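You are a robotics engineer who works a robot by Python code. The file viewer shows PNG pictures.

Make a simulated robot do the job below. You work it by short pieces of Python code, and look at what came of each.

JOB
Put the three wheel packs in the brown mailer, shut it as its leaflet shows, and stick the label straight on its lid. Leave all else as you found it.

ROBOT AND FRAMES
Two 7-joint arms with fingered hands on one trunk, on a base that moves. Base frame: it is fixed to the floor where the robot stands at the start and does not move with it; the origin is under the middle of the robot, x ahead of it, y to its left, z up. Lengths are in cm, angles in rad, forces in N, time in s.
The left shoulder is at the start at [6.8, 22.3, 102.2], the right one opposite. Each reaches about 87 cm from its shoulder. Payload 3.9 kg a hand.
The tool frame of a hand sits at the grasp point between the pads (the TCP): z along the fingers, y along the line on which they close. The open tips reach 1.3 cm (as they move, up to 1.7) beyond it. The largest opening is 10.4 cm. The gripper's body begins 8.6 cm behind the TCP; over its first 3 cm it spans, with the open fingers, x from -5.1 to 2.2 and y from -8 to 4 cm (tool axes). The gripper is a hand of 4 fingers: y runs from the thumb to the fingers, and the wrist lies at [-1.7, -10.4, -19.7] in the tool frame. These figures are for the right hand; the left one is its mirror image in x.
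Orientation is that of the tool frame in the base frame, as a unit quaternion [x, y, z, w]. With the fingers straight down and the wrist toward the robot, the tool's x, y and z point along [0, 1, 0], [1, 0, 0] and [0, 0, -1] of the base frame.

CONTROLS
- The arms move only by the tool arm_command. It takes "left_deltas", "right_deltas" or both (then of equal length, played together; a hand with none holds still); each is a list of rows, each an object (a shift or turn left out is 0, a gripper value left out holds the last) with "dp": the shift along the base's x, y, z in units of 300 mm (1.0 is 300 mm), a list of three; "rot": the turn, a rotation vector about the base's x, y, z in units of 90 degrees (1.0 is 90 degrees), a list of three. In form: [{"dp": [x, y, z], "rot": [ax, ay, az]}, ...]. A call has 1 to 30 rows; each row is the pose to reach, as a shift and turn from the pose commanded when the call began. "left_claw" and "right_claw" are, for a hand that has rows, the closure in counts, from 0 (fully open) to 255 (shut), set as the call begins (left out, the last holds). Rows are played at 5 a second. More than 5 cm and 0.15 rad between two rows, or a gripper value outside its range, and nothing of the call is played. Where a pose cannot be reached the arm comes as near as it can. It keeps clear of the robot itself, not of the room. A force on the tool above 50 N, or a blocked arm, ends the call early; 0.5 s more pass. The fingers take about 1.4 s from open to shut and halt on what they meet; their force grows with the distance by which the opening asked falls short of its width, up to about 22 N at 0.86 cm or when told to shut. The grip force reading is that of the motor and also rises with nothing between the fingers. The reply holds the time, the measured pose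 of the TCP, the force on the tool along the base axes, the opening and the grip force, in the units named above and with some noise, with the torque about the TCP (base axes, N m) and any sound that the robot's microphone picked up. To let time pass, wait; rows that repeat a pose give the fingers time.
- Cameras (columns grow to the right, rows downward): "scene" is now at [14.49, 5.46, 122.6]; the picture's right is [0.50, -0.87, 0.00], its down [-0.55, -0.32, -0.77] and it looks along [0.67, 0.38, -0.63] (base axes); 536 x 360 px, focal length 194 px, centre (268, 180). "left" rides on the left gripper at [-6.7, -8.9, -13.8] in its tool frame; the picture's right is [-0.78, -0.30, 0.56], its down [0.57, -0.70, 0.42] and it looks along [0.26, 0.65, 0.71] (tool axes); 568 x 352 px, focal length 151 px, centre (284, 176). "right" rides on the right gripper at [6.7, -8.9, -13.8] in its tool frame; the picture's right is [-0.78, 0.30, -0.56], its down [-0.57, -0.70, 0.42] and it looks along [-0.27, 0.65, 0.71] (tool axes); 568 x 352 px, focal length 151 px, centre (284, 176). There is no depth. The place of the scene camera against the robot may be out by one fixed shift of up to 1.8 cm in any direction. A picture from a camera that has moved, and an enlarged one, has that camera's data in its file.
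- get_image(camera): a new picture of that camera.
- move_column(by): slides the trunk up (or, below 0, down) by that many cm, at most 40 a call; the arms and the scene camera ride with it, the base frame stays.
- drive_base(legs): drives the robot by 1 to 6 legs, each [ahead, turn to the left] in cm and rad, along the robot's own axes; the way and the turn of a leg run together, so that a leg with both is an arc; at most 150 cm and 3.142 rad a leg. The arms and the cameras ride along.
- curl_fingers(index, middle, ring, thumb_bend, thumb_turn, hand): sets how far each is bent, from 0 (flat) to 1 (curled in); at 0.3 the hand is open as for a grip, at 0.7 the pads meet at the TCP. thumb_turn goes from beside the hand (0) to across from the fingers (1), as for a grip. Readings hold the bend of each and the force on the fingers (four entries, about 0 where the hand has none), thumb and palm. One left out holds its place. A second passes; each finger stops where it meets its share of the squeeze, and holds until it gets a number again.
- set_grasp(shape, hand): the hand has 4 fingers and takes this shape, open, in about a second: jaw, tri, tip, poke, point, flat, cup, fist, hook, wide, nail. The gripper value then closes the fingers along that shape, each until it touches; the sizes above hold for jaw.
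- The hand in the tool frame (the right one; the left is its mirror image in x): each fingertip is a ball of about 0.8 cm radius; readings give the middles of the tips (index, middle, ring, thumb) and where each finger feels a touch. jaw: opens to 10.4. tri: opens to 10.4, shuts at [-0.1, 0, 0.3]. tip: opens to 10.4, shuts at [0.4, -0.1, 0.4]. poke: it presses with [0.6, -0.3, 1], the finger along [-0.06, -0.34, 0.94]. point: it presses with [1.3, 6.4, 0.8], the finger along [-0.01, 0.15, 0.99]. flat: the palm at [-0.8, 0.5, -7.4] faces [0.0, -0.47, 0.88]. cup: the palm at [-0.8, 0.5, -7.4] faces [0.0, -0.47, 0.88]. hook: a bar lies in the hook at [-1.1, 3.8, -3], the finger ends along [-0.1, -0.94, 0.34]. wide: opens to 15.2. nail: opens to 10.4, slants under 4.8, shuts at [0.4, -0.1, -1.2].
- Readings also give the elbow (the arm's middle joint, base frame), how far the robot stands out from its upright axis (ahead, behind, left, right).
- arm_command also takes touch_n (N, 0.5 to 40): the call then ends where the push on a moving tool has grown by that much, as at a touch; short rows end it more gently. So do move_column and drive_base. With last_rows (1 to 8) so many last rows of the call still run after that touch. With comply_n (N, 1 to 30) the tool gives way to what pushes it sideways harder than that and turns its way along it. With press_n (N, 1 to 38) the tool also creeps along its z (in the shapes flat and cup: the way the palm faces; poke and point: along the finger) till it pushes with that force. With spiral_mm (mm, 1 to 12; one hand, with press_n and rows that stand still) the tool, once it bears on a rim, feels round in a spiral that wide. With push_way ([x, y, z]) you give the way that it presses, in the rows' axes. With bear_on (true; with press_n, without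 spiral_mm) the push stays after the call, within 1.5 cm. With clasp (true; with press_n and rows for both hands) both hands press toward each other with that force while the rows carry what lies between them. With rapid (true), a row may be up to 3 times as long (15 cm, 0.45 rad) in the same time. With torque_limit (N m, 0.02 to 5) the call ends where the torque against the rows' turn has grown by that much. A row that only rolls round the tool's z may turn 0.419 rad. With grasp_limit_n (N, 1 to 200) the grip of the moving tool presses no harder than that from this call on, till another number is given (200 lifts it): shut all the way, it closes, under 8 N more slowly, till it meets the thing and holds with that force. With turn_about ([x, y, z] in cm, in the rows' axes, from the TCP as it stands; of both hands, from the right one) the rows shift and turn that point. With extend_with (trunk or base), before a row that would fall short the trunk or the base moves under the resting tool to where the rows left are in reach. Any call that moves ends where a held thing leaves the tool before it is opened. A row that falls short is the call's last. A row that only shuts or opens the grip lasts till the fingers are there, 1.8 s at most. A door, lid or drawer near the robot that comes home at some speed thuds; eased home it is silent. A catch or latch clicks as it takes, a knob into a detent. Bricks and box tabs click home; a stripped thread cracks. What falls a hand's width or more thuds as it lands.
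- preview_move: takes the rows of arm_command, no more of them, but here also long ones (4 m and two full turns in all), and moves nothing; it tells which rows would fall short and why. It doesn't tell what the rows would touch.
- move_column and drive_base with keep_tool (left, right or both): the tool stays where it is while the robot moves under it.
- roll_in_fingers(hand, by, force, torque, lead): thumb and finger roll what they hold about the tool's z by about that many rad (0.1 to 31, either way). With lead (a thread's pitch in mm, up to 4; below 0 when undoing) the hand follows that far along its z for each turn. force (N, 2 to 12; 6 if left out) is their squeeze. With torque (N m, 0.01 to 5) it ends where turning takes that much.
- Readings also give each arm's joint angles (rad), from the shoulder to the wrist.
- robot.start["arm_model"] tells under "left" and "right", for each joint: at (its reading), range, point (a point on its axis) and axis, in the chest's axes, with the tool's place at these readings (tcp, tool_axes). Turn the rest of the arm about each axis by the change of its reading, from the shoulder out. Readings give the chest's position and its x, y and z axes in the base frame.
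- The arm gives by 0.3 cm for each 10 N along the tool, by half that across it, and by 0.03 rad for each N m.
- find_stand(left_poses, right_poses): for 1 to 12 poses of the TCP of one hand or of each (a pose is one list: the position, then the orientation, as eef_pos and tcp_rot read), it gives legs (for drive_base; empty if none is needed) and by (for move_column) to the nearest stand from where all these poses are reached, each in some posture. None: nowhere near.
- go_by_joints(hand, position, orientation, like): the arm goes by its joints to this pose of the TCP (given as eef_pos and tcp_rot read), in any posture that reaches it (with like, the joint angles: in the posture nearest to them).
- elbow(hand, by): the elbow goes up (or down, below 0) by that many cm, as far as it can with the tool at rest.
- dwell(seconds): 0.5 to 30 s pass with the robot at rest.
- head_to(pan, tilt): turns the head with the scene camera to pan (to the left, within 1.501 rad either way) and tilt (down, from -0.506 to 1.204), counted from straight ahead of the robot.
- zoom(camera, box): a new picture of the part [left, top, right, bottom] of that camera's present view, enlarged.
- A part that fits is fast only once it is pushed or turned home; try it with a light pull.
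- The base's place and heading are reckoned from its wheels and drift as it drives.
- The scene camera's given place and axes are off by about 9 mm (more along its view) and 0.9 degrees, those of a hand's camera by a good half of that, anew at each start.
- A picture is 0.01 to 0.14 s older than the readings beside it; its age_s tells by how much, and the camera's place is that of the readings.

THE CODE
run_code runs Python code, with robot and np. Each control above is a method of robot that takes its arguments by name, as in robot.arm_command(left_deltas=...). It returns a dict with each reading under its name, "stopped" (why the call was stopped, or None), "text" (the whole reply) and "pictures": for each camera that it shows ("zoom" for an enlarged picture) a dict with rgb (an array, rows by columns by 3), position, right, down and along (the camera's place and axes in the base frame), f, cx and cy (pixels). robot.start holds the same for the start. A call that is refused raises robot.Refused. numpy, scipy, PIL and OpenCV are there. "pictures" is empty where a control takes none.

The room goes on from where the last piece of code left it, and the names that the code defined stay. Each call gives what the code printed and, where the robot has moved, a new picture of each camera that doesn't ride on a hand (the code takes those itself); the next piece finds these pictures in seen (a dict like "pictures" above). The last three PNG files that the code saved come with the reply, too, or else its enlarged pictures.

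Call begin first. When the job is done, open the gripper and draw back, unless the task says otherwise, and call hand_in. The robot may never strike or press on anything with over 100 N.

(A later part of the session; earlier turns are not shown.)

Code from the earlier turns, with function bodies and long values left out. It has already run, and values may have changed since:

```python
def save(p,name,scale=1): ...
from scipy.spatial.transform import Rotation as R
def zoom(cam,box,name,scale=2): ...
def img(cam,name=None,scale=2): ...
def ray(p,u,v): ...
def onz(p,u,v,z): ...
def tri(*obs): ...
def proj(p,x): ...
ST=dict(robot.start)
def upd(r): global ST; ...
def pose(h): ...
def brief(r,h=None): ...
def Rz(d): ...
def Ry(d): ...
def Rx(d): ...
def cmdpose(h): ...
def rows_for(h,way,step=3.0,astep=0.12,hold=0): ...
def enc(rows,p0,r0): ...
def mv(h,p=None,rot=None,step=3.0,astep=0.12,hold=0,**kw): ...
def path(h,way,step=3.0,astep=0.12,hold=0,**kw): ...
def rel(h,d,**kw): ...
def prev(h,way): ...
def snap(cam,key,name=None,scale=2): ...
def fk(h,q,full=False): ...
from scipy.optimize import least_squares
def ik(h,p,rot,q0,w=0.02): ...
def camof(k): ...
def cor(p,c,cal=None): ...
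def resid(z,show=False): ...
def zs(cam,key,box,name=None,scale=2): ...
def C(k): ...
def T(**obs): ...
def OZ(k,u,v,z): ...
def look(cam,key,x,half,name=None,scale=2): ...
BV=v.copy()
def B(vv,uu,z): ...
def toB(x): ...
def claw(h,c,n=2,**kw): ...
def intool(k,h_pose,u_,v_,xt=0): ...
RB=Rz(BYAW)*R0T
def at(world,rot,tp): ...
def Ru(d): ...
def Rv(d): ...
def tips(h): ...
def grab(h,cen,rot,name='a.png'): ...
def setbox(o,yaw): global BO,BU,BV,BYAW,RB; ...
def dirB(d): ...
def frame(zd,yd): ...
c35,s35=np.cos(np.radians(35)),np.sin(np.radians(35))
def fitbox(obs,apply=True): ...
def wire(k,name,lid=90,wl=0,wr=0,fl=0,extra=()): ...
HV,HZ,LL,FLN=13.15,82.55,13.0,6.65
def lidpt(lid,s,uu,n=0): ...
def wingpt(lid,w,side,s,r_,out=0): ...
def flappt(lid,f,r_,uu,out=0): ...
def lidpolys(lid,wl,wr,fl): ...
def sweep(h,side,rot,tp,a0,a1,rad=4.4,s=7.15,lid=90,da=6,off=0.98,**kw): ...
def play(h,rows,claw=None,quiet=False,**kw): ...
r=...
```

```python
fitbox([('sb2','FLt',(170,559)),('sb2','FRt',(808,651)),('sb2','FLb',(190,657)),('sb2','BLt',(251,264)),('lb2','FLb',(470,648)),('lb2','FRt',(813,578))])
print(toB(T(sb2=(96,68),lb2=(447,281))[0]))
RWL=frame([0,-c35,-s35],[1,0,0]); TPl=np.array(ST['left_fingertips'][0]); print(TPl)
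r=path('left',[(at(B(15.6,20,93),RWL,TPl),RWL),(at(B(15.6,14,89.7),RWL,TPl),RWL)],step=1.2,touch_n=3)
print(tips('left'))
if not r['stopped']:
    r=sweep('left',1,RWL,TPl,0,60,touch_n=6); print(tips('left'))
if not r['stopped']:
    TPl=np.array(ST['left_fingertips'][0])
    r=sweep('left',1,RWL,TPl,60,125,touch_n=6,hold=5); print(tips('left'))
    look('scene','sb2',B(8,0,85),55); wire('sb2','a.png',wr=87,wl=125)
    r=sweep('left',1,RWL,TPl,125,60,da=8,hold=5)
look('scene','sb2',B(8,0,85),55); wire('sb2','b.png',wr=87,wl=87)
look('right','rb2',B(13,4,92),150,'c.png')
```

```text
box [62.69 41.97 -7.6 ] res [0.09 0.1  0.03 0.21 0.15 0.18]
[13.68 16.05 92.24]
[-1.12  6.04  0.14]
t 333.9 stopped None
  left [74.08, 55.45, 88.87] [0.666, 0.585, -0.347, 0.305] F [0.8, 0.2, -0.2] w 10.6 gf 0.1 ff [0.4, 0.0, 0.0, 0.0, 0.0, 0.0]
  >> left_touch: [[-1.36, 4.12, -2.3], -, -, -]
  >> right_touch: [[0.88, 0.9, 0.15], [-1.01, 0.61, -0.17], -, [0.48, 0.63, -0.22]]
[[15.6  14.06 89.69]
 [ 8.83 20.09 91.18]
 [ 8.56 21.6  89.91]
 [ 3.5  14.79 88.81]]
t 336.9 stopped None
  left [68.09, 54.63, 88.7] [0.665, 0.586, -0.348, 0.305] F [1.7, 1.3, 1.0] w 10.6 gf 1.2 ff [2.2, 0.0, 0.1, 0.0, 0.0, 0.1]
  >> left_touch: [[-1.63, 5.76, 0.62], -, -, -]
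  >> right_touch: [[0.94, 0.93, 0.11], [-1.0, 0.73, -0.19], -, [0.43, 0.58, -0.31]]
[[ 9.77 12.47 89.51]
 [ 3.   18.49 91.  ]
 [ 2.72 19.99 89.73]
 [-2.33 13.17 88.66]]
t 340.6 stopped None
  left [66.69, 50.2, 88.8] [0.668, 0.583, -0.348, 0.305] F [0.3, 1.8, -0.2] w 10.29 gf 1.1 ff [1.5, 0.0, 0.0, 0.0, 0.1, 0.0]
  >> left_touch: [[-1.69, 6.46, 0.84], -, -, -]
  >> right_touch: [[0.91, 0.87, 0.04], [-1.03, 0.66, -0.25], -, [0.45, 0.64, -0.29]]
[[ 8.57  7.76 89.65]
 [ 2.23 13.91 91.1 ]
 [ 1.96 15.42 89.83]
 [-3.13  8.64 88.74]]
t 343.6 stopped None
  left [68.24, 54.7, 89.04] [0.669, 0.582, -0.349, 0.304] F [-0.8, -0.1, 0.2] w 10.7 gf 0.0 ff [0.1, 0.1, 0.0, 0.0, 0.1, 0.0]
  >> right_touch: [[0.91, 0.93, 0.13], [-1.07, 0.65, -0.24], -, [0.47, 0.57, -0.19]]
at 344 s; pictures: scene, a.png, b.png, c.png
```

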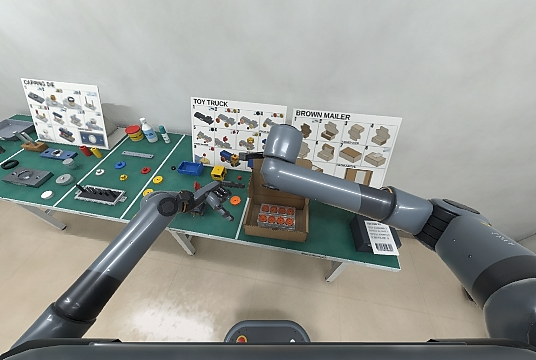

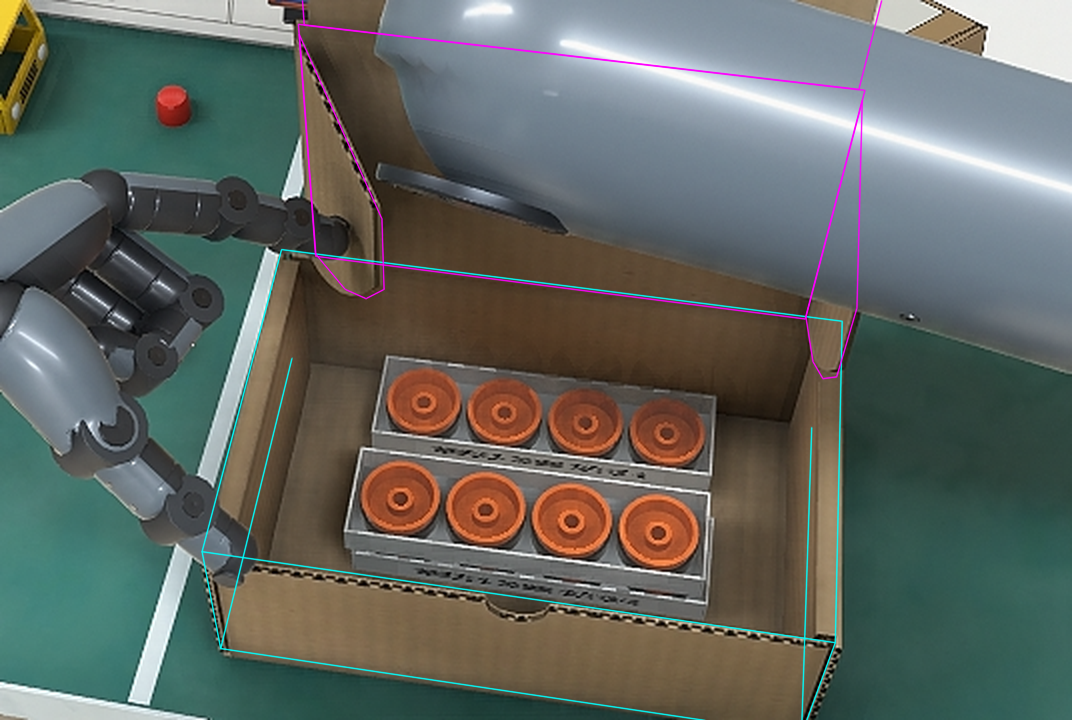

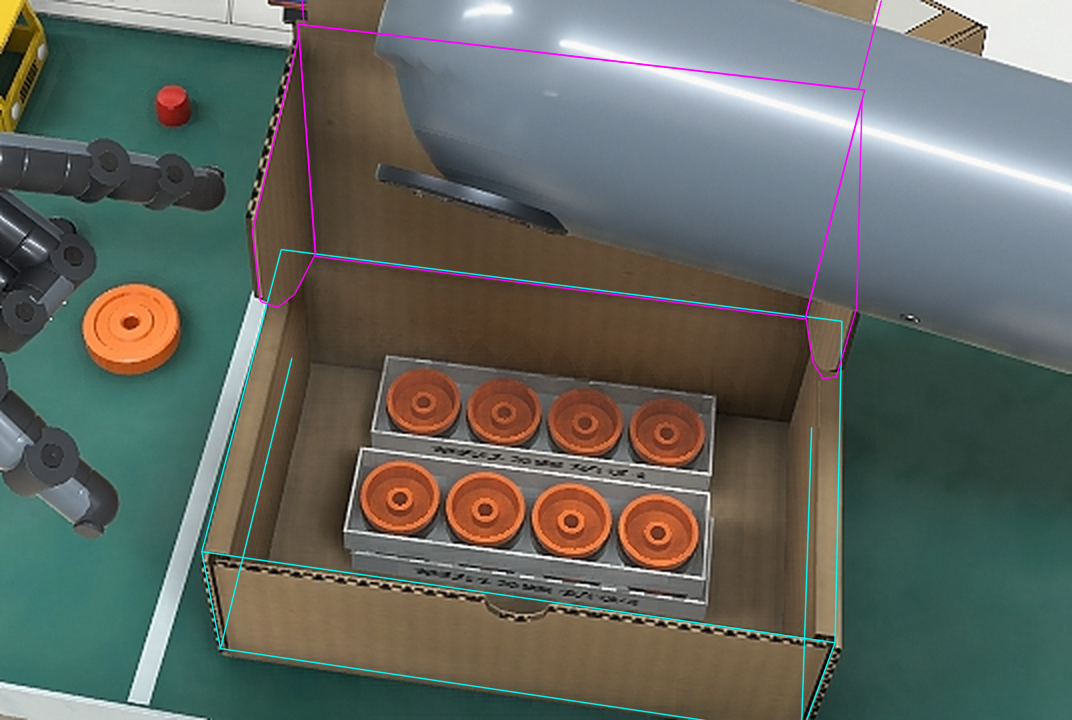

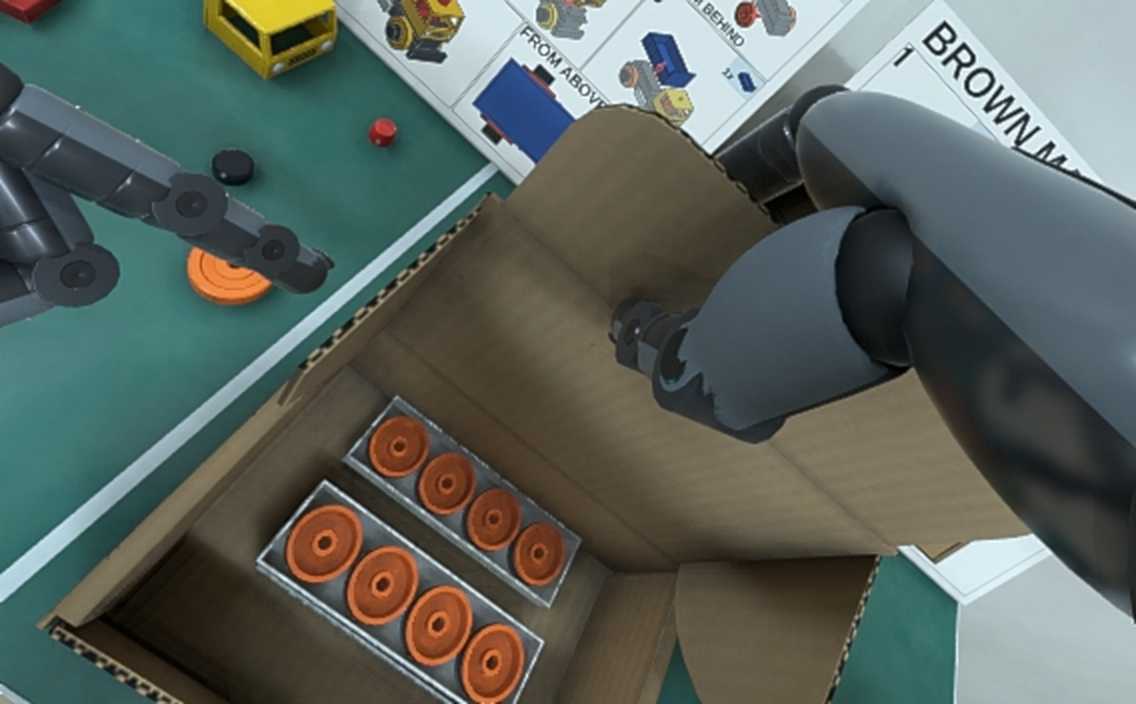

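```python
c40,s40=np.cos(np.radians(42)),np.sin(np.radians(42))
path('left',[(at(B(7,17,90),RWL,TPl),RWL)],step=2)
r=upd(robot.curl_fingers(hand='left',index=0.55,middle=1,ring=1,thumb_bend=0.55,thumb_turn=1)); r=upd(robot.dwell(seconds=1)); print(r['left_fingertips'])
ti,tt=np.array(r['left_fingertips'][0]),np.array(r['left_fingertips'][3])
RH0=frame([0,-c40,-s40],[1,0,0])
d=RH0.apply(ti-tt); ax=np.cross(d,BV); RH=R.from_rotvec(ax/np.linalg.norm(ax)*np.arccos(d@BV/np.linalg.norm(d)))*RH0
TH=(ti+tt)/2; print(np.linalg.norm(ti-tt))
r=path('left',[(at(B(3.6,12,87),RH,TH),RH),(at(B(3.6,10.45,84.6),RH,TH),RH)],step=1.5,touch_n=4)
print(tips('left'))
look('right','rb2',B(4,10,83),100,'c.png')
look('scene','sb2',B(8,3,85),55,'a.png')
```

```text
t 344.7 stopped None
  left [65.98, 59.45, 89.17] [0.67, 0.584, -0.345, 0.301] F [0.6, -0.1, 0.7] w 10.7 gf 0.0 ff [0.1, 0.0, 0.1, 0.0, 0.0, 0.0]
  >> right_touch: [[0.94, 0.97, 0.09], [-1.06, 0.74, -0.18], -, [0.52, 0.58, -0.2]]
[[-1.05, 3.63, 0.58], [1.1, -0.65, -5.6], [3.0, -0.92, -6.11], [0.0, -2.83, 0.32]]
6.549938931013021
t 351.1 stopped None
  left [67.19, 52.37, 84.77] [0.631, 0.661, -0.314, 0.259] F [-0.1, -0.5, 0.0] w 4.82 gf 0.1 ff [0.0, 0.0, 0.0, 0.0, 0.0, 0.0]
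  >> right_touch: [[0.91, 0.9, 0.09], [-1.04, 0.68, -0.24], -, [0.54, 0.7, -0.15]]
[[ 6.62 10.29 84.78]
 [ 2.01 15.69 87.76]
 [ 1.42 17.28 86.72]
 [ 0.3  10.28 84.81]]
at 351 s; pictures: scene, c.png, a.png
```

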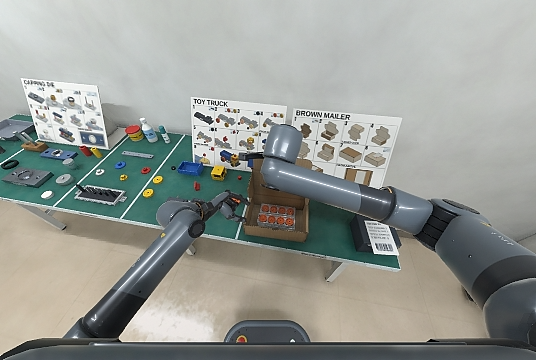

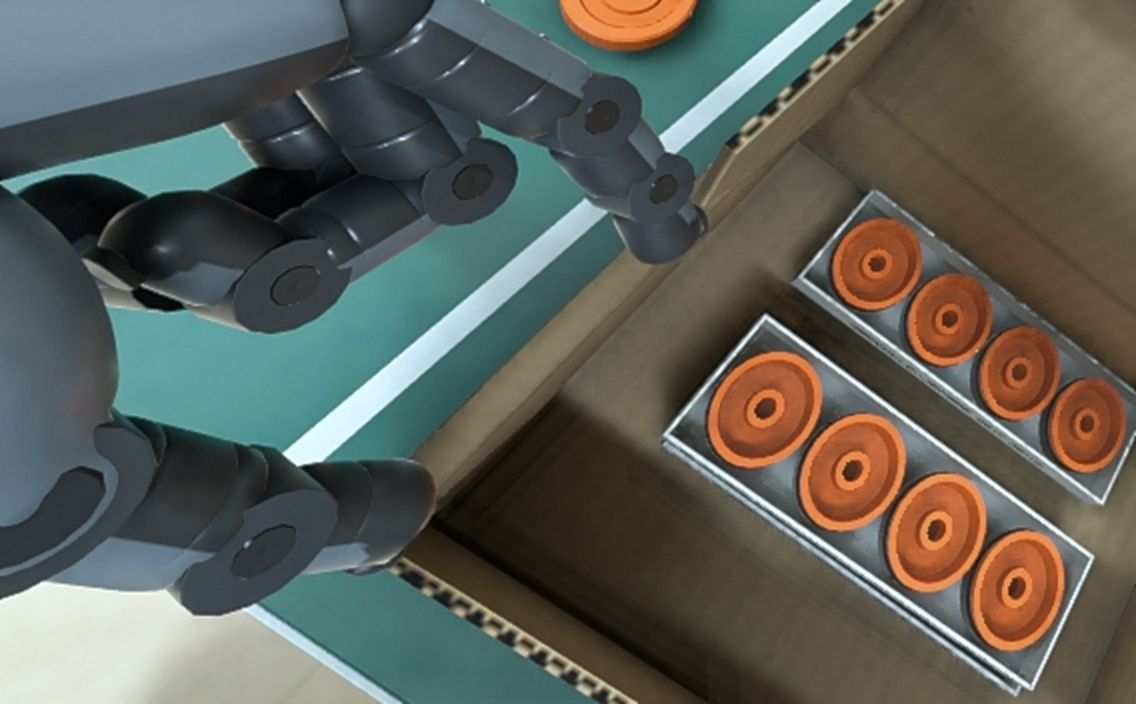

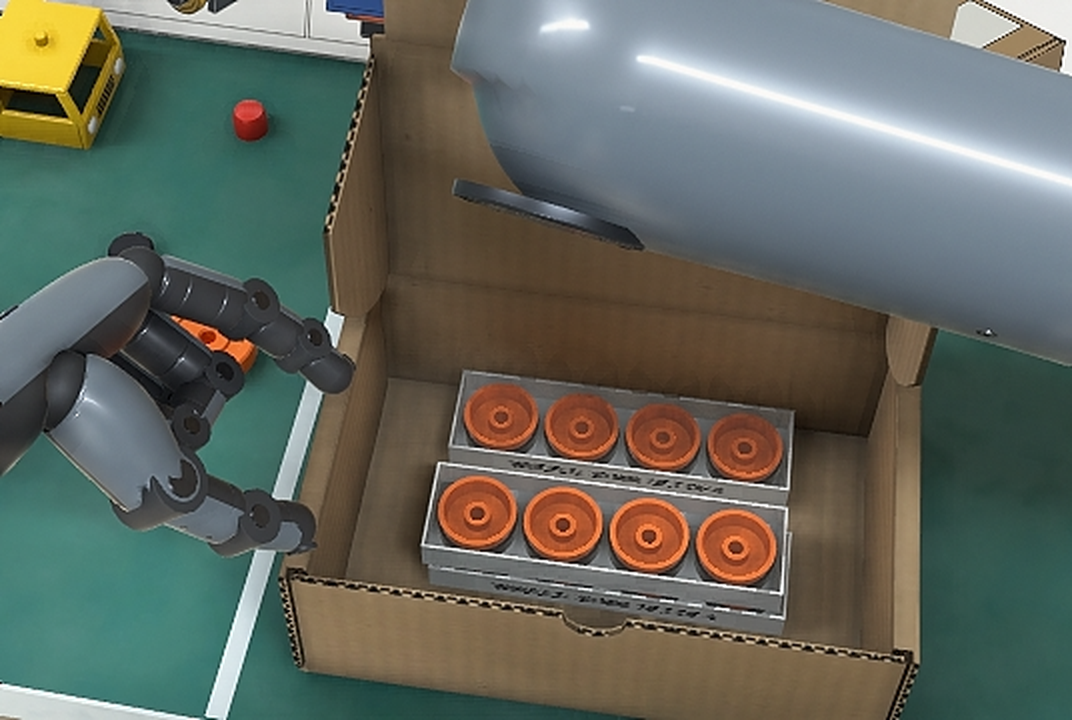

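```python
r=mv('left',at(B(4.45,10.45,84.2),RH,TH),RH,step=0.5)
r=mv('left',at(B(4.45,10.45,82.8),RH,TH),RH,step=0.25,touch_n=3)
p,r_=pose('left'); r=play('left',[(p,r_)]*8,press_n=8,bear_on=True,push_way=[0,0,-1]); print(tips('left'))
r=claw('right',170,n=5)
r=mv('right',B(13.15,-1.0,104.5),RB,step=1.2)
r=upd(robot.set_grasp(shape='tri',hand='right'))
r=claw('right',190,n=6,grasp_limit_n=9)
brief(r,'left')
look('scene','sb2',B(8,0,88),65); wire('sb2','a.png',wr=87,wl=87)
look('left','lb2',B(11,0,94),130); wire('lb2','b.png',wr=87,wl=87)
```

```text
t 352.1 stopped None
  left [68.07, 52.6, 84.19] [0.63, 0.662, -0.318, 0.254] F [0.1, 0.3, 0.1] w 4.82 gf 0.0 ff [0.0, 0.0, 0.1, 0.1, 0.1, 0.0]
  >> right_touch: [[0.87, 0.87, 0.11], [-0.98, 0.65, -0.2], -, [0.54, 0.63, -0.18]]
t 353.5 stopped stopped in row 4 (left hand): the force on the tool changed by as much as was asked; the commanded pose now lies on the row's line, as far along as the tool got
  left [68.01, 52.34, 83.6] [0.63, 0.662, -0.318, 0.254] F [-0.6, 0.2, 1.7] w 5.0 gf 0.7 ff [0.0, 0.1, 0.0, 0.0, 1.5, 0.0]
  >> left_touch: [-, -, -, [0.67, -3.08, 1.12]]
  >> right_touch: [[0.86, 0.98, 0.08], [-1.1, 0.7, -0.2], -, [0.45, 0.58, -0.21]]
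  >> stopped in row 4 (left hand): the force on the tool changed by as much as was asked; the commanded pose now lies on the row's line, as far along as the tool got
t 355.3 stopped None
  left [68.07, 52.61, 83.48] [0.628, 0.661, -0.318, 0.259] F [-1.2, -0.4, 7.7] w 4.84 gf 4.2 ff [0.1, 0.1, 0.0, 0.1, 7.9, 0.1]
  >> left_touch: [-, -, -, [0.56, -2.9, 1.14]]
  >> right_touch: [[0.93, 0.87, 0.09], [-0.98, 0.7, -0.23], -, [0.57, 0.68, -0.22]]
[[ 7.55 10.78 83.55]
 [ 2.86 16.07 86.44]
 [ 2.26 17.65 85.39]
 [ 1.19 10.72 83.6 ]]
t 358.4 stopped None
  right [75.74, 43.26, 95.63] [0.7, 0.714, 0.003, -0.002] F [0.6, 0.9, 0.0] w 3.46 gf 0.1 ff [0.0, 0.0, 0.0, 0.0, 0.0, 0.0]
  >> left_touch: [-, -, -, [0.61, -2.98, 1.2]]
t 360.7 stopped None
  right [75.71, 39.22, 104.59] [0.754, 0.657, -0.001, -0.001] F [-0.3, -1.0, 0.4] w 3.46 gf 0.1 ff [0.1, 0.0, 0.0, 0.0, 0.0, 0.0]
  >> left_touch: [-, -, -, [0.52, -3.02, 1.2]]
t 364.4 stopped None
  right [75.74, 39.21, 104.56] [0.754, 0.657, -0.001, -0.001] F [0.2, -0.1, 0.1] w 2.77 gf 0.1 ff [0.1, 0.1, 0.0, 0.0, 0.0, 0.1]
  >> left_touch: [-, -, -, [0.56, -3.0, 1.18]]
t 364.4 stopped None
  left [68.08, 52.52, 83.54] [0.63, 0.661, -0.317, 0.258] F [-0.5, 0.6, 6.8] w 4.87 gf 3.8 ff [0.1, 0.1, 0.0, 0.1, 7.4, 0.0]
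  >> left_touch: [-, -, -, [0.56, -3.0, 1.18]]
at 364 s; pictures: scene, a.png, b.png
```

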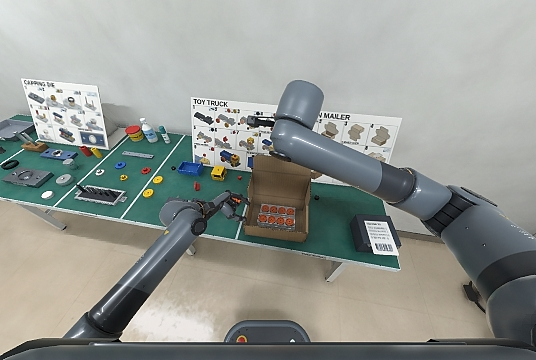

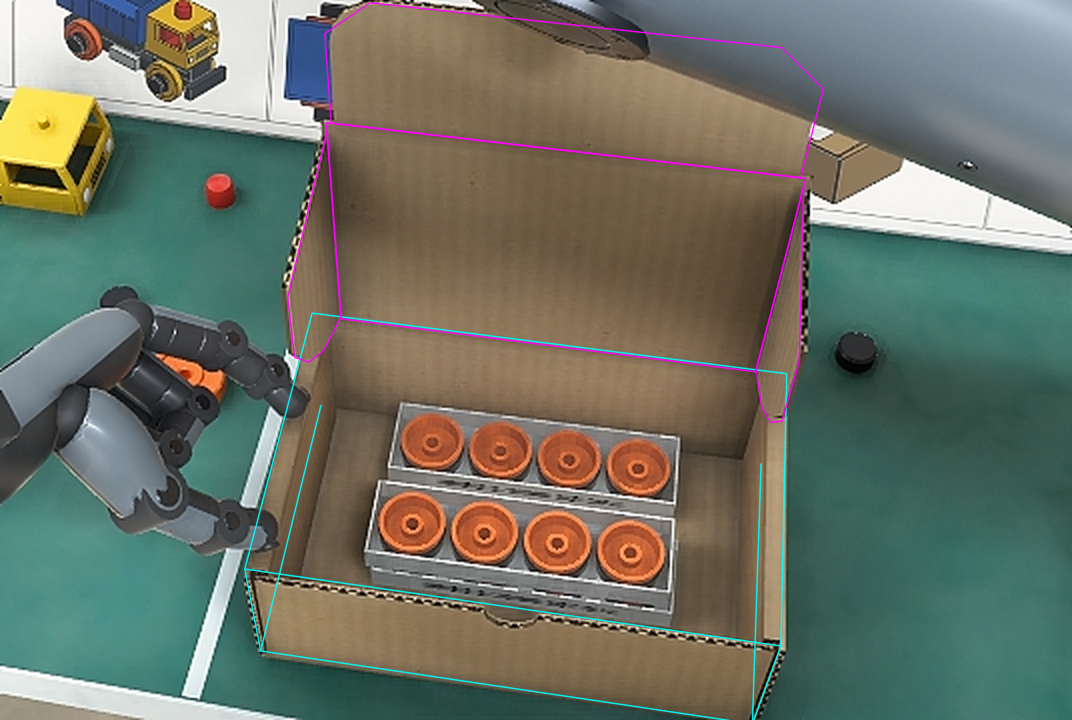

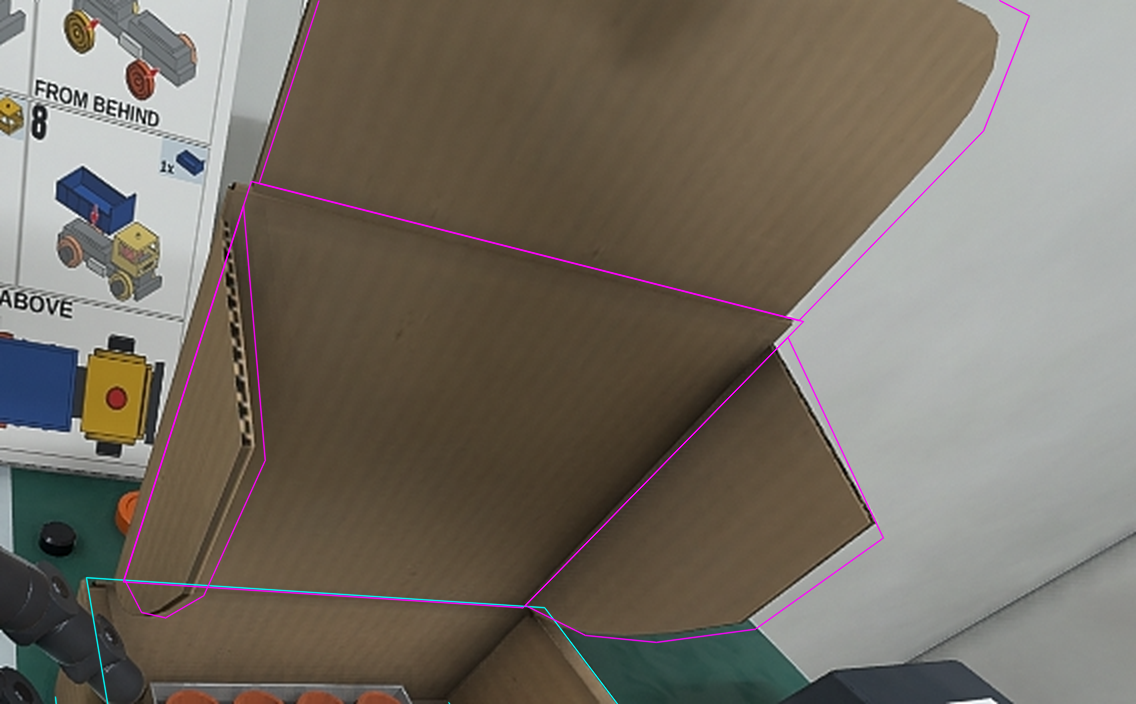

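```python
p,r_=pose('left'); tt=np.array(ST['left_fingertips'][3]); pt=p+r_.apply(tt); R2=Ru(2.8)*r_
r=play('left',[(at(pt,R2,tt),R2)]*8,press_n=9,bear_on=True,push_way=[0,0,-1]); print(tips('left'))
TPP=np.array([0,0,0.35]); UF=-1.0
def flapway(f0,f1,df=5,k=0.72):
    return [(at(B(*flappt(90,f,5.4,UF)),Ru(-k*f)*RB,TPP),Ru(-k*f)*RB) for f in np.arange(f0,f1+0.1,df)]
prev('right',flapway(0,100,20))
r=mv('right',flapway(0,0)[0][0]+dirB([0.1,0,0]),RB,step=0.8,touch_n=3)
r=claw('right',255,n=6,grasp_limit_n=9)
look('left','lb2',B(11,0,94),150,'b.png')
```

```text
t 366.2 stopped None
  left [68.16, 52.51, 83.54] [0.625, 0.666, -0.325, 0.246] F [0.4, -0.9, 8.8] w 4.68 gf 4.6 ff [8.8, 0.0, 0.0, 0.1, 0.0, 0.1]
  >> left_touch: [[-0.6, 3.79, 1.33], -, -, -]
[[ 7.53 10.66 83.54]
 [ 3.07 15.97 86.55]
 [ 2.44 17.55 85.53]
 [ 1.48 10.54 83.71]]
every row is in reach
right fingertips at the last pose, as now bent (base frame): [[71.1, 40.8, 96.6], [70.8, 38.8, 96.6], [64.2, 37.8, 95.7], [69.5, 40.1, 92.5]]
t 368.0 stopped None
  right [75.66, 39.34, 101.27] [0.754, 0.657, -0.001, 0.0] F [-0.2, 0.1, 0.5] w 2.77 gf 0.0 ff [0.0, 0.0, 0.1, 0.0, 0.0, 0.0]
  >> left_touch: [[-0.58, 3.77, 1.24], -, -, -]
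t 370.9 stopped None
  right [75.66, 39.35, 101.24] [0.753, 0.658, 0.0, -0.001] F [0.2, -0.6, -0.2] w 0.09 gf 8.6 ff [2.3, 4.8, 0.0, 0.1, 7.1, 0.0]
  >> left_touch: [[-0.56, 3.81, 1.28], -, -, [0.63, -2.89, 1.35]]
  >> right_touch: [[0.66, -0.01, 0.39], [-1.12, 0.09, 0.39], -, [0.03, -0.3, 0.25]]
at 371 s; pictures: scene, b.png
```

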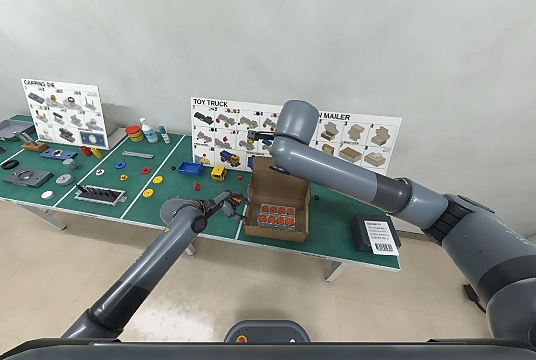

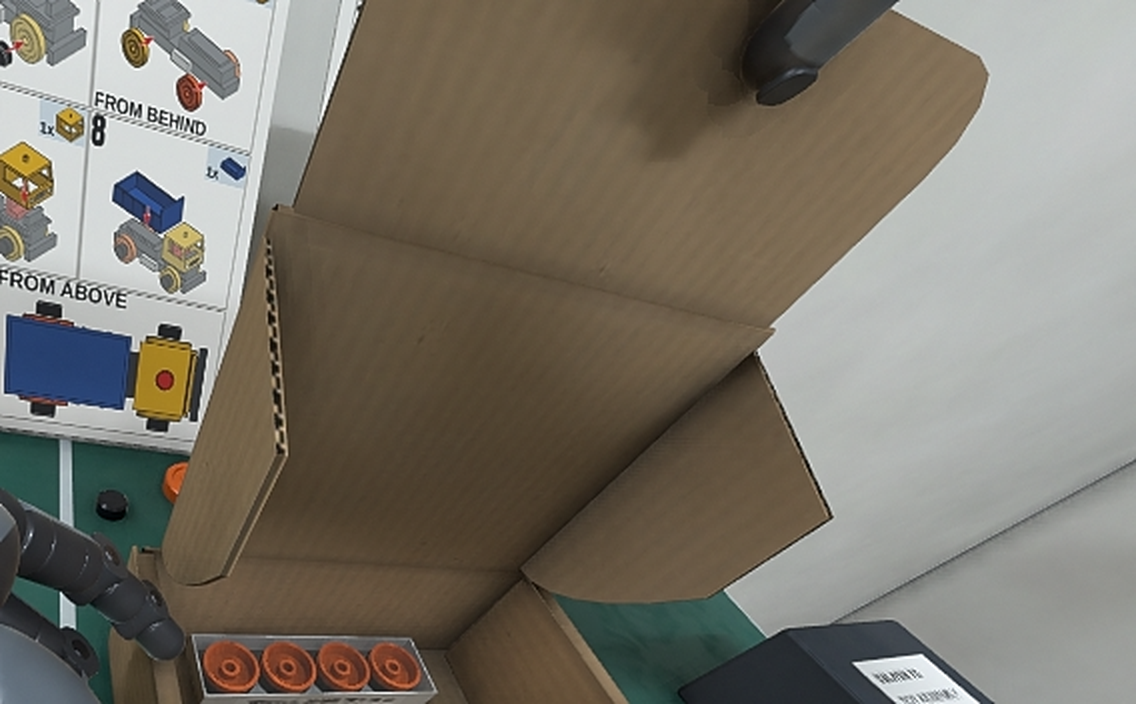

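```python
r=path('right',flapway(5,50),step=1,touch_n=14,hold=2)
look('left','lb2',B(11,0,94),150); wire('lb2','b.png',wr=87,wl=87,fl=50)
look('scene','sb2',B(8,0,88),65); wire('sb2','a.png',wr=87,wl=87,fl=50)
```

```text
t 373.6 stopped None
  right [71.16, 39.89, 100.0] [0.713, 0.625, 0.212, 0.237] F [-1.6, 1.1, 12.2] w 0.19 gf 8.8 ff [4.6, 7.8, 0.0, 0.0, 10.2, 0.0]
  >> left_touch: [[-0.61, 3.91, 1.36], -, -, [0.67, -2.87, 1.34]]
  >> right_touch: [[0.65, 0.36, 0.2], [-1.15, 0.16, 0.33], -, [-0.06, -0.14, 0.32]]
at 374 s; pictures: scene, b.png, a.png
```

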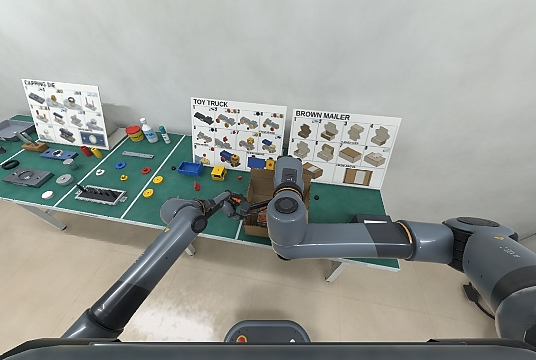

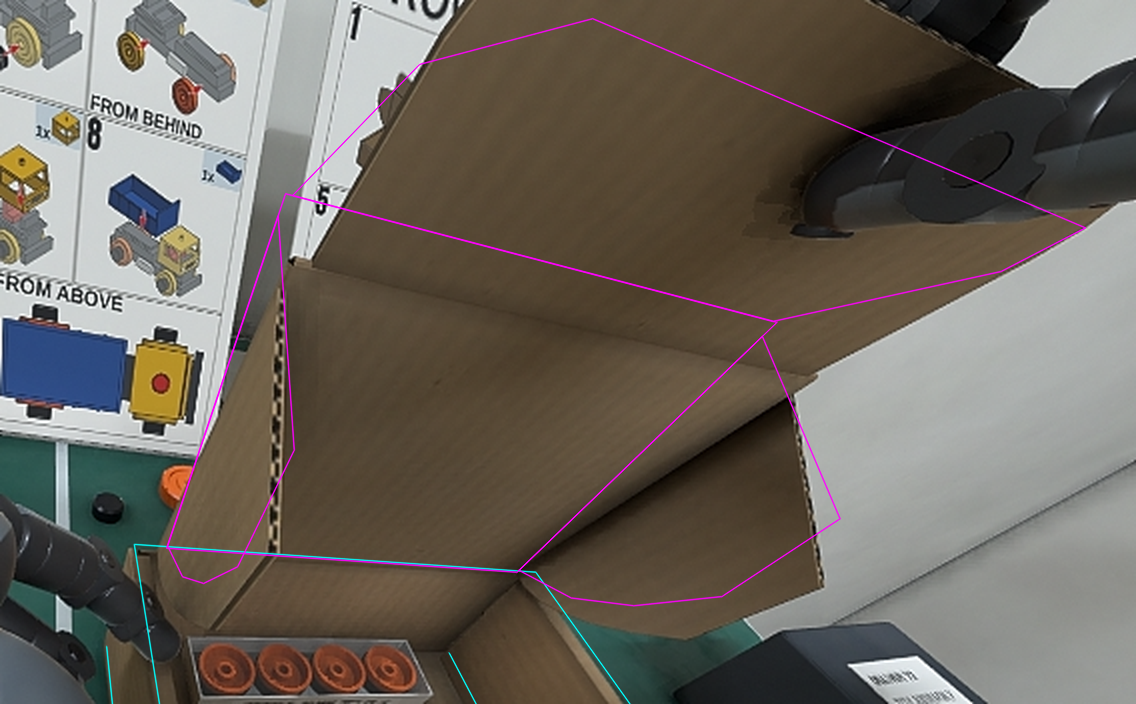

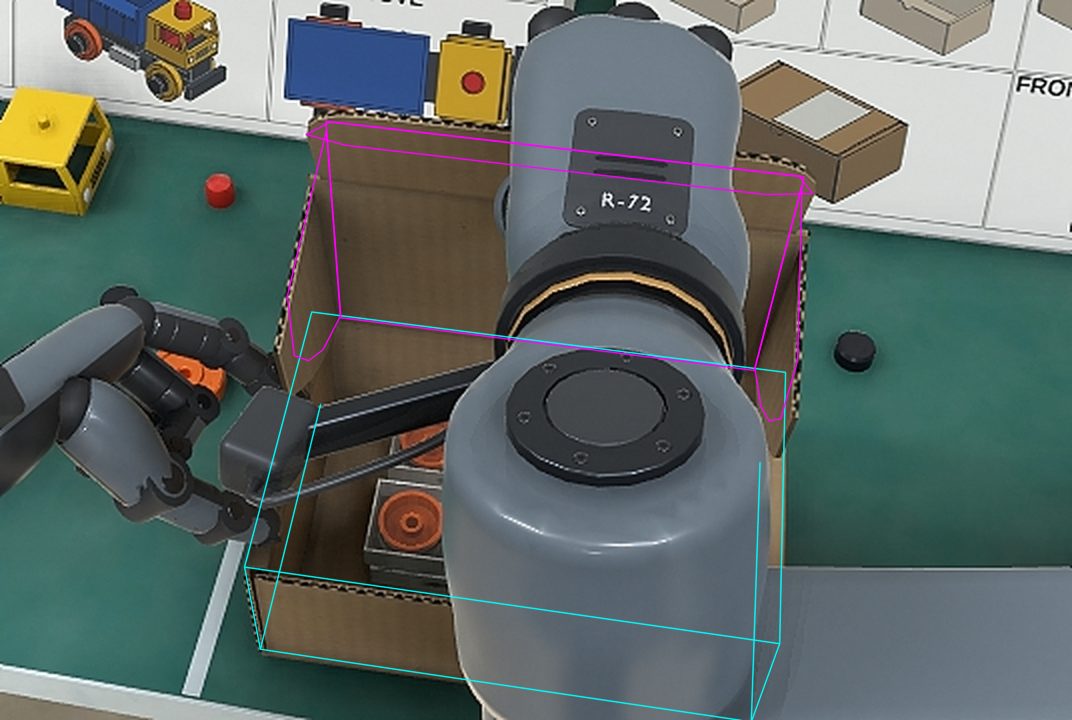

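```python
print(ST['right_wrist_force'],ST['right_wrist_torque'],tips('right'))
def fitang(obs,x0=(85,87,87,20)):
    # obs: (view, kind, params, pixel)
    def pt(kind,z):
        lid,wl,wr,fl=z
        if kind=='cL': return lidpt(lid,LL,9.5)
        if kind=='cR': return lidpt(lid,LL,-9.5)
        if kind=='wL': return wingpt(lid,wl,1,9.85,6.55)
        if kind=='wR': return wingpt(lid,wr,-1,9.85,6.55)
        if kind=='wL2': return wingpt(lid,wl,1,5.9,6.55)
        if kind=='wR2': return wingpt(lid,wr,-1,5.9,6.55)
    def f(z):
        out=[]
        for k,kind,(u_,v_) in obs:
            o,d=ray(C(k),u_/2,v_/2)
            if kind=='fe':
                a,b=B(*flappt(z[0],z[3],FLN,-7)),B(*flappt(z[0],z[3],FLN,7)); n=np.cross(d,b-a); out.append((a-o)@n/np.linalg.norm(n))
            else: out+=list(np.cross(B(*pt(kind,z))-o,d))
        return np.r_[out,1e-3*(z-np.array(x0))]
    s=least_squares(f,np.array(x0,float)); print('lid,wl,wr,fl',s.x.round(1),'maxres',np.abs(s.fun).max().round(2)); return s.x
fitang([('lb2','cL',(293,261)),('lb2','cR',(816,376)),('lb2','wR',(823,586)),('lb2','wL',(273,555)),('lb2','fe',(950,40)),('sb2','fe',(420,118)),('sb2','cL',(316,175))])
look('left','lb3',B(10,9.5,84),45,'a.png')
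look('left','lb4',B(10,-9.5,84),45,'b.png')
look('right','rb3',B(10,0,88),200,'c.png')
```

```text
[-1.6, 1.1, 12.2] [-0.03, -0.02, 0.04] [[  9.54  -0.16 100.2 ]
 [  9.56  -2.04 100.15]
 [  4.55  -3.98 104.82]
 [  8.23  -0.93  99.48]]
lid,wl,wr,fl [78.4 83.6 93.2  9.9] maxres 0.34
at 374 s; pictures: a.png, b.png, c.png
```

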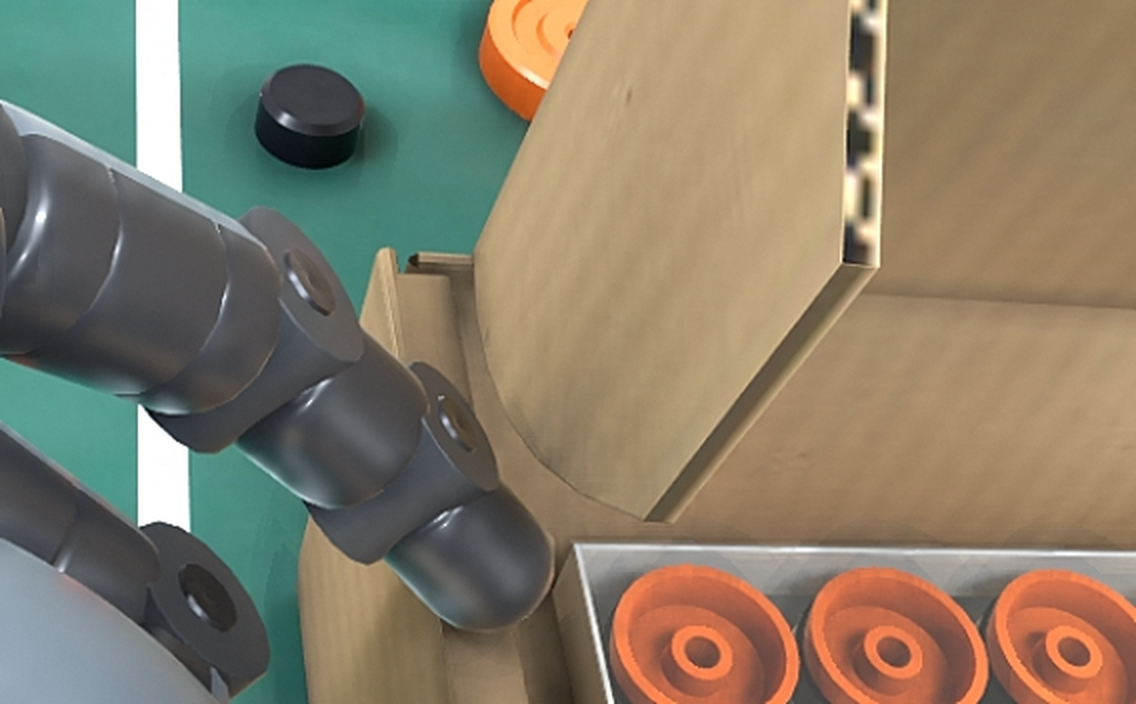

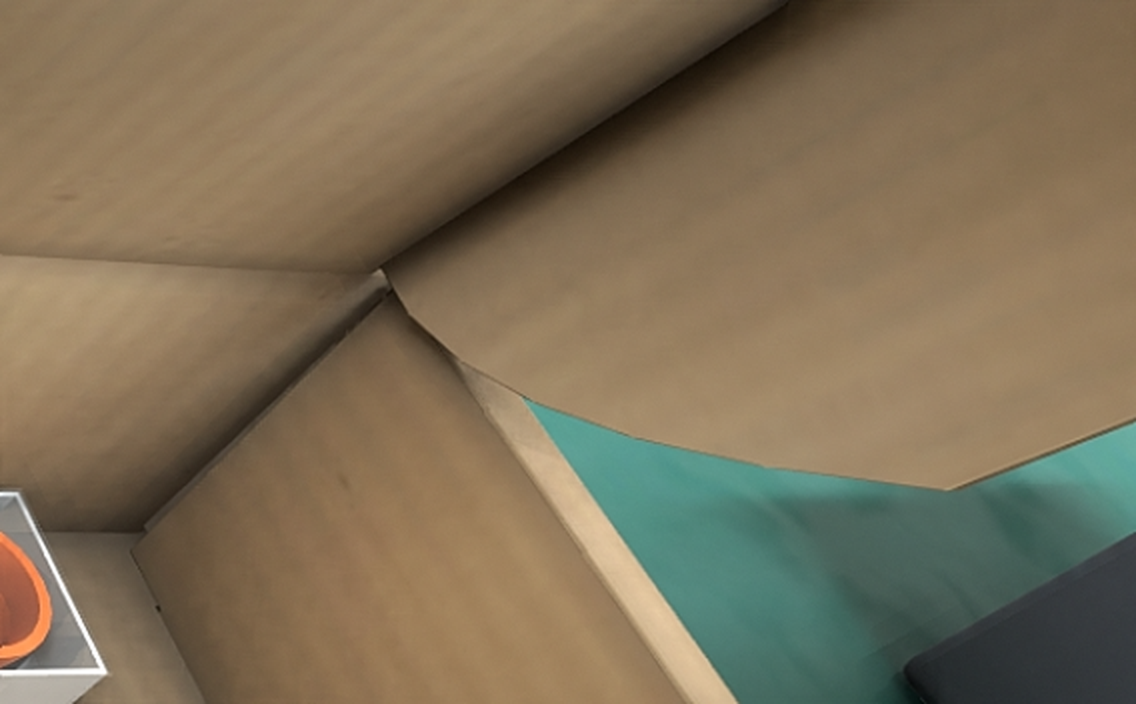

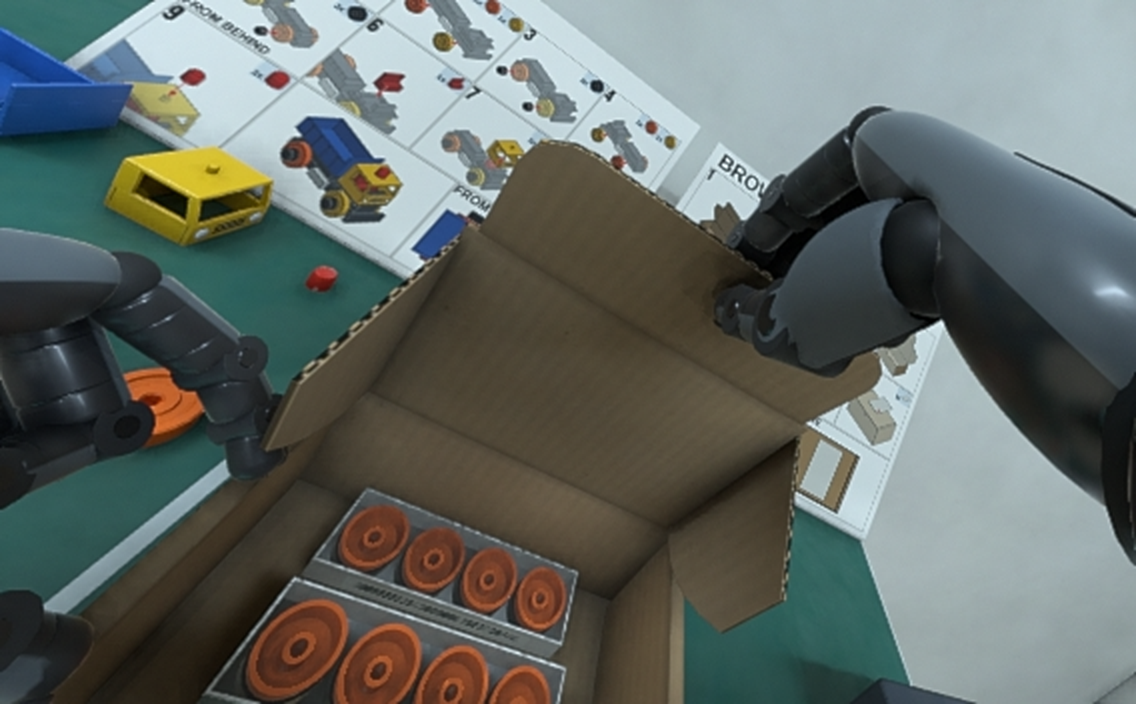

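```python
def flapway(f0,f1,df=5,k=0.72,rr=4.9,lid=90):
    return [(at(B(*flappt(lid,f,rr,UF)),Ru(-k*f)*RB,TPP),Ru(-k*f)*RB) for f in np.arange(f0,f1+0.1,df)]
r=claw('right',255,n=3,grasp_limit_n=13)
r=path('right',flapway(50,65),step=0.4,touch_n=8,hold=2); print(tips('right'))
look('left','lb2',B(11,0,94),150); wire('lb2','b.png',wr=87,wl=87,fl=65)
look('right','rb3',B(10,0,88),200,'c.png')
```

```text
t 374.2 stopped None
  right [71.16, 39.89, 99.98] [0.713, 0.626, 0.211, 0.236] F [-2.1, -0.3, 11.4] w 0.15 gf 12.7 ff [6.3, 9.6, 0.0, 0.0, 13.5, 0.1]
  >> left_touch: [[-0.6, 3.94, 1.29], -, -, [0.58, -2.86, 1.28]]
  >> right_touch: [[0.66, 0.2, 0.24], [-1.18, 0.31, 0.19], -, [-0.1, -0.14, 0.29]]
t 376.7 stopped None
  right [70.7, 39.84, 98.38] [0.689, 0.604, 0.265, 0.301] F [-4.2, 1.1, 18.5] w 0.27 gf 12.9 ff [9.1, 10.7, 0.0, 0.1, 15.2, 0.1]
  >> left_touch: [[-0.58, 3.84, 1.34], -, -, [0.65, -2.81, 1.32]]
  >> right_touch: [[0.83, 0.55, 0.34], [-1.06, 0.55, 0.44], -, [0.01, 0.25, 0.22]]
[[  9.19  -0.2   98.84]
 [  9.29  -2.18  98.73]
 [  3.31  -4.06 102.41]
 [  8.04  -1.05  98.12]]
at 377 s; pictures: scene, b.png, c.png
```

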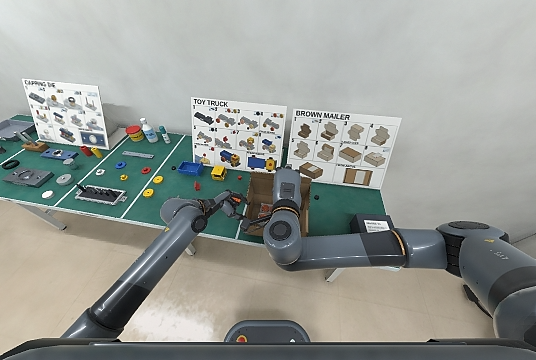

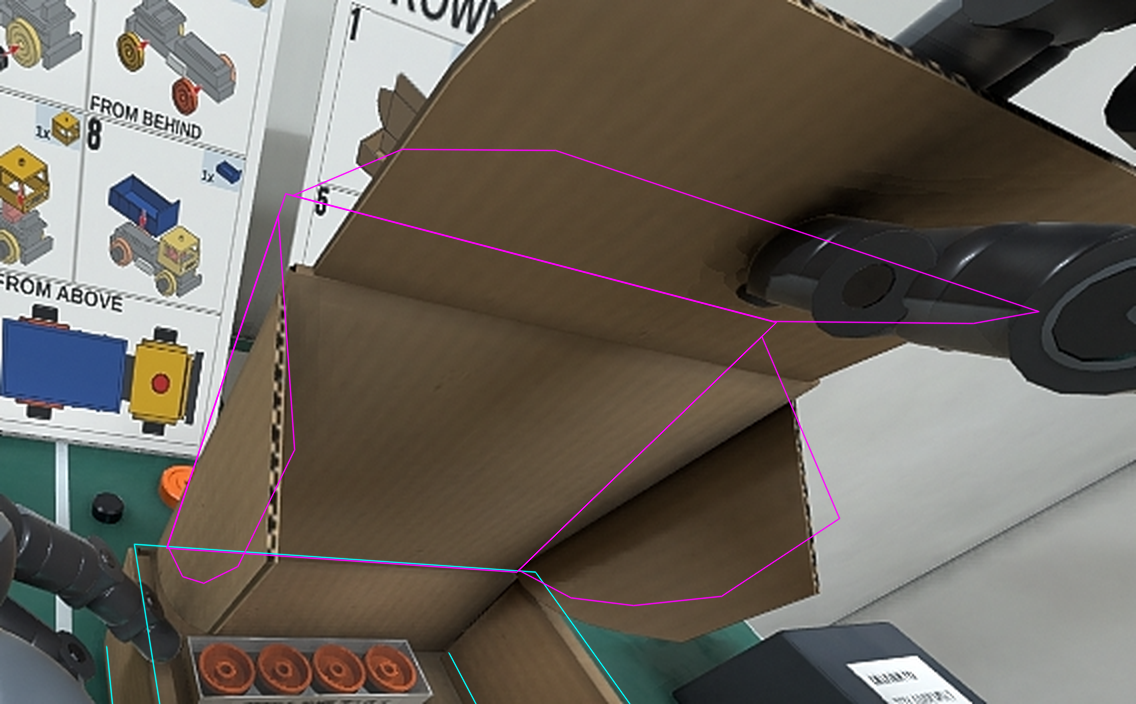

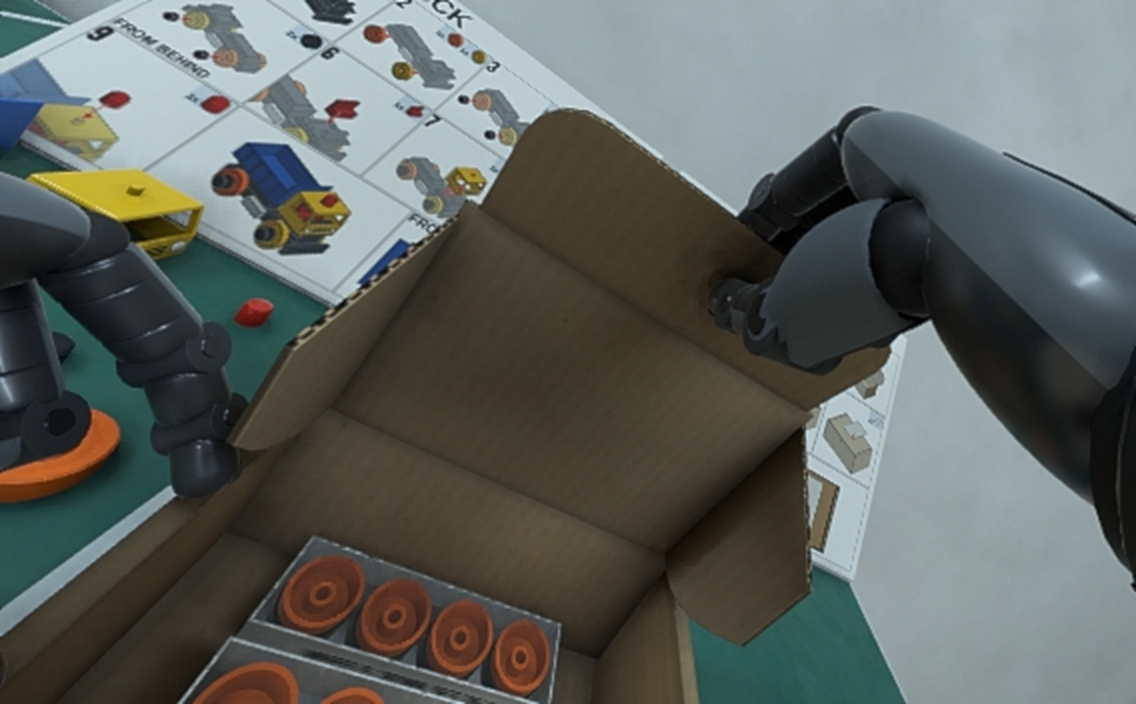

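```python
r=claw('right',130,n=5)
R1=Ru(-15)*RB
r=path('right',[(B(10.5,UF,100),Ru(-30)*RB),(B(11,UF,105),R1)],step=1.2)
r=upd(robot.set_grasp(shape='jaw',hand='right'))
brief(r,'left')
look('left','lb2',B(11,0,94),150); wire('lb2','b.png',wr=87,wl=87,fl=0)
look('scene','sb2',B(8,0,88),65); wire('sb2','a.png',wr=87,wl=87,fl=0)
```

```text
t 380.3 stopped None
  right [70.67, 39.79, 98.57] [0.689, 0.603, 0.267, 0.302] F [0.8, 0.3, 0.9] w 5.16 gf 0.1 ff [1.3, 0.0, 0.1, 0.0, 0.1, 0.0]
  >> left_touch: [[-0.63, 3.85, 1.29], -, -, [0.57, -2.91, 1.34]]
  >> right_touch: [[1.11, 3.29, -0.93], -, -, -]
t 382.3 stopped None
  right [73.85, 39.41, 103.55] [0.747, 0.655, 0.071, 0.092] F [-0.4, -0.2, 0.4] w 5.13 gf 0.0 ff [0.0, 0.1, 0.0, 0.0, 0.0, 0.0]
  >> left_touch: [[-0.63, 3.85, 1.25], -, -, [0.53, -2.95, 1.3]]
t 383.2 stopped None
  left [68.16, 52.47, 83.53] [0.625, 0.666, -0.327, 0.245] F [0.2, -2.1, 10.1] w 4.66 gf 4.4 ff [7.7, 0.0, 0.0, 0.0, 1.8, 0.0]
  >> left_touch: [[-0.58, 3.8, 1.31], -, -, [0.62, -2.86, 1.29]]
at 384 s; pictures: scene, b.png, a.png
```

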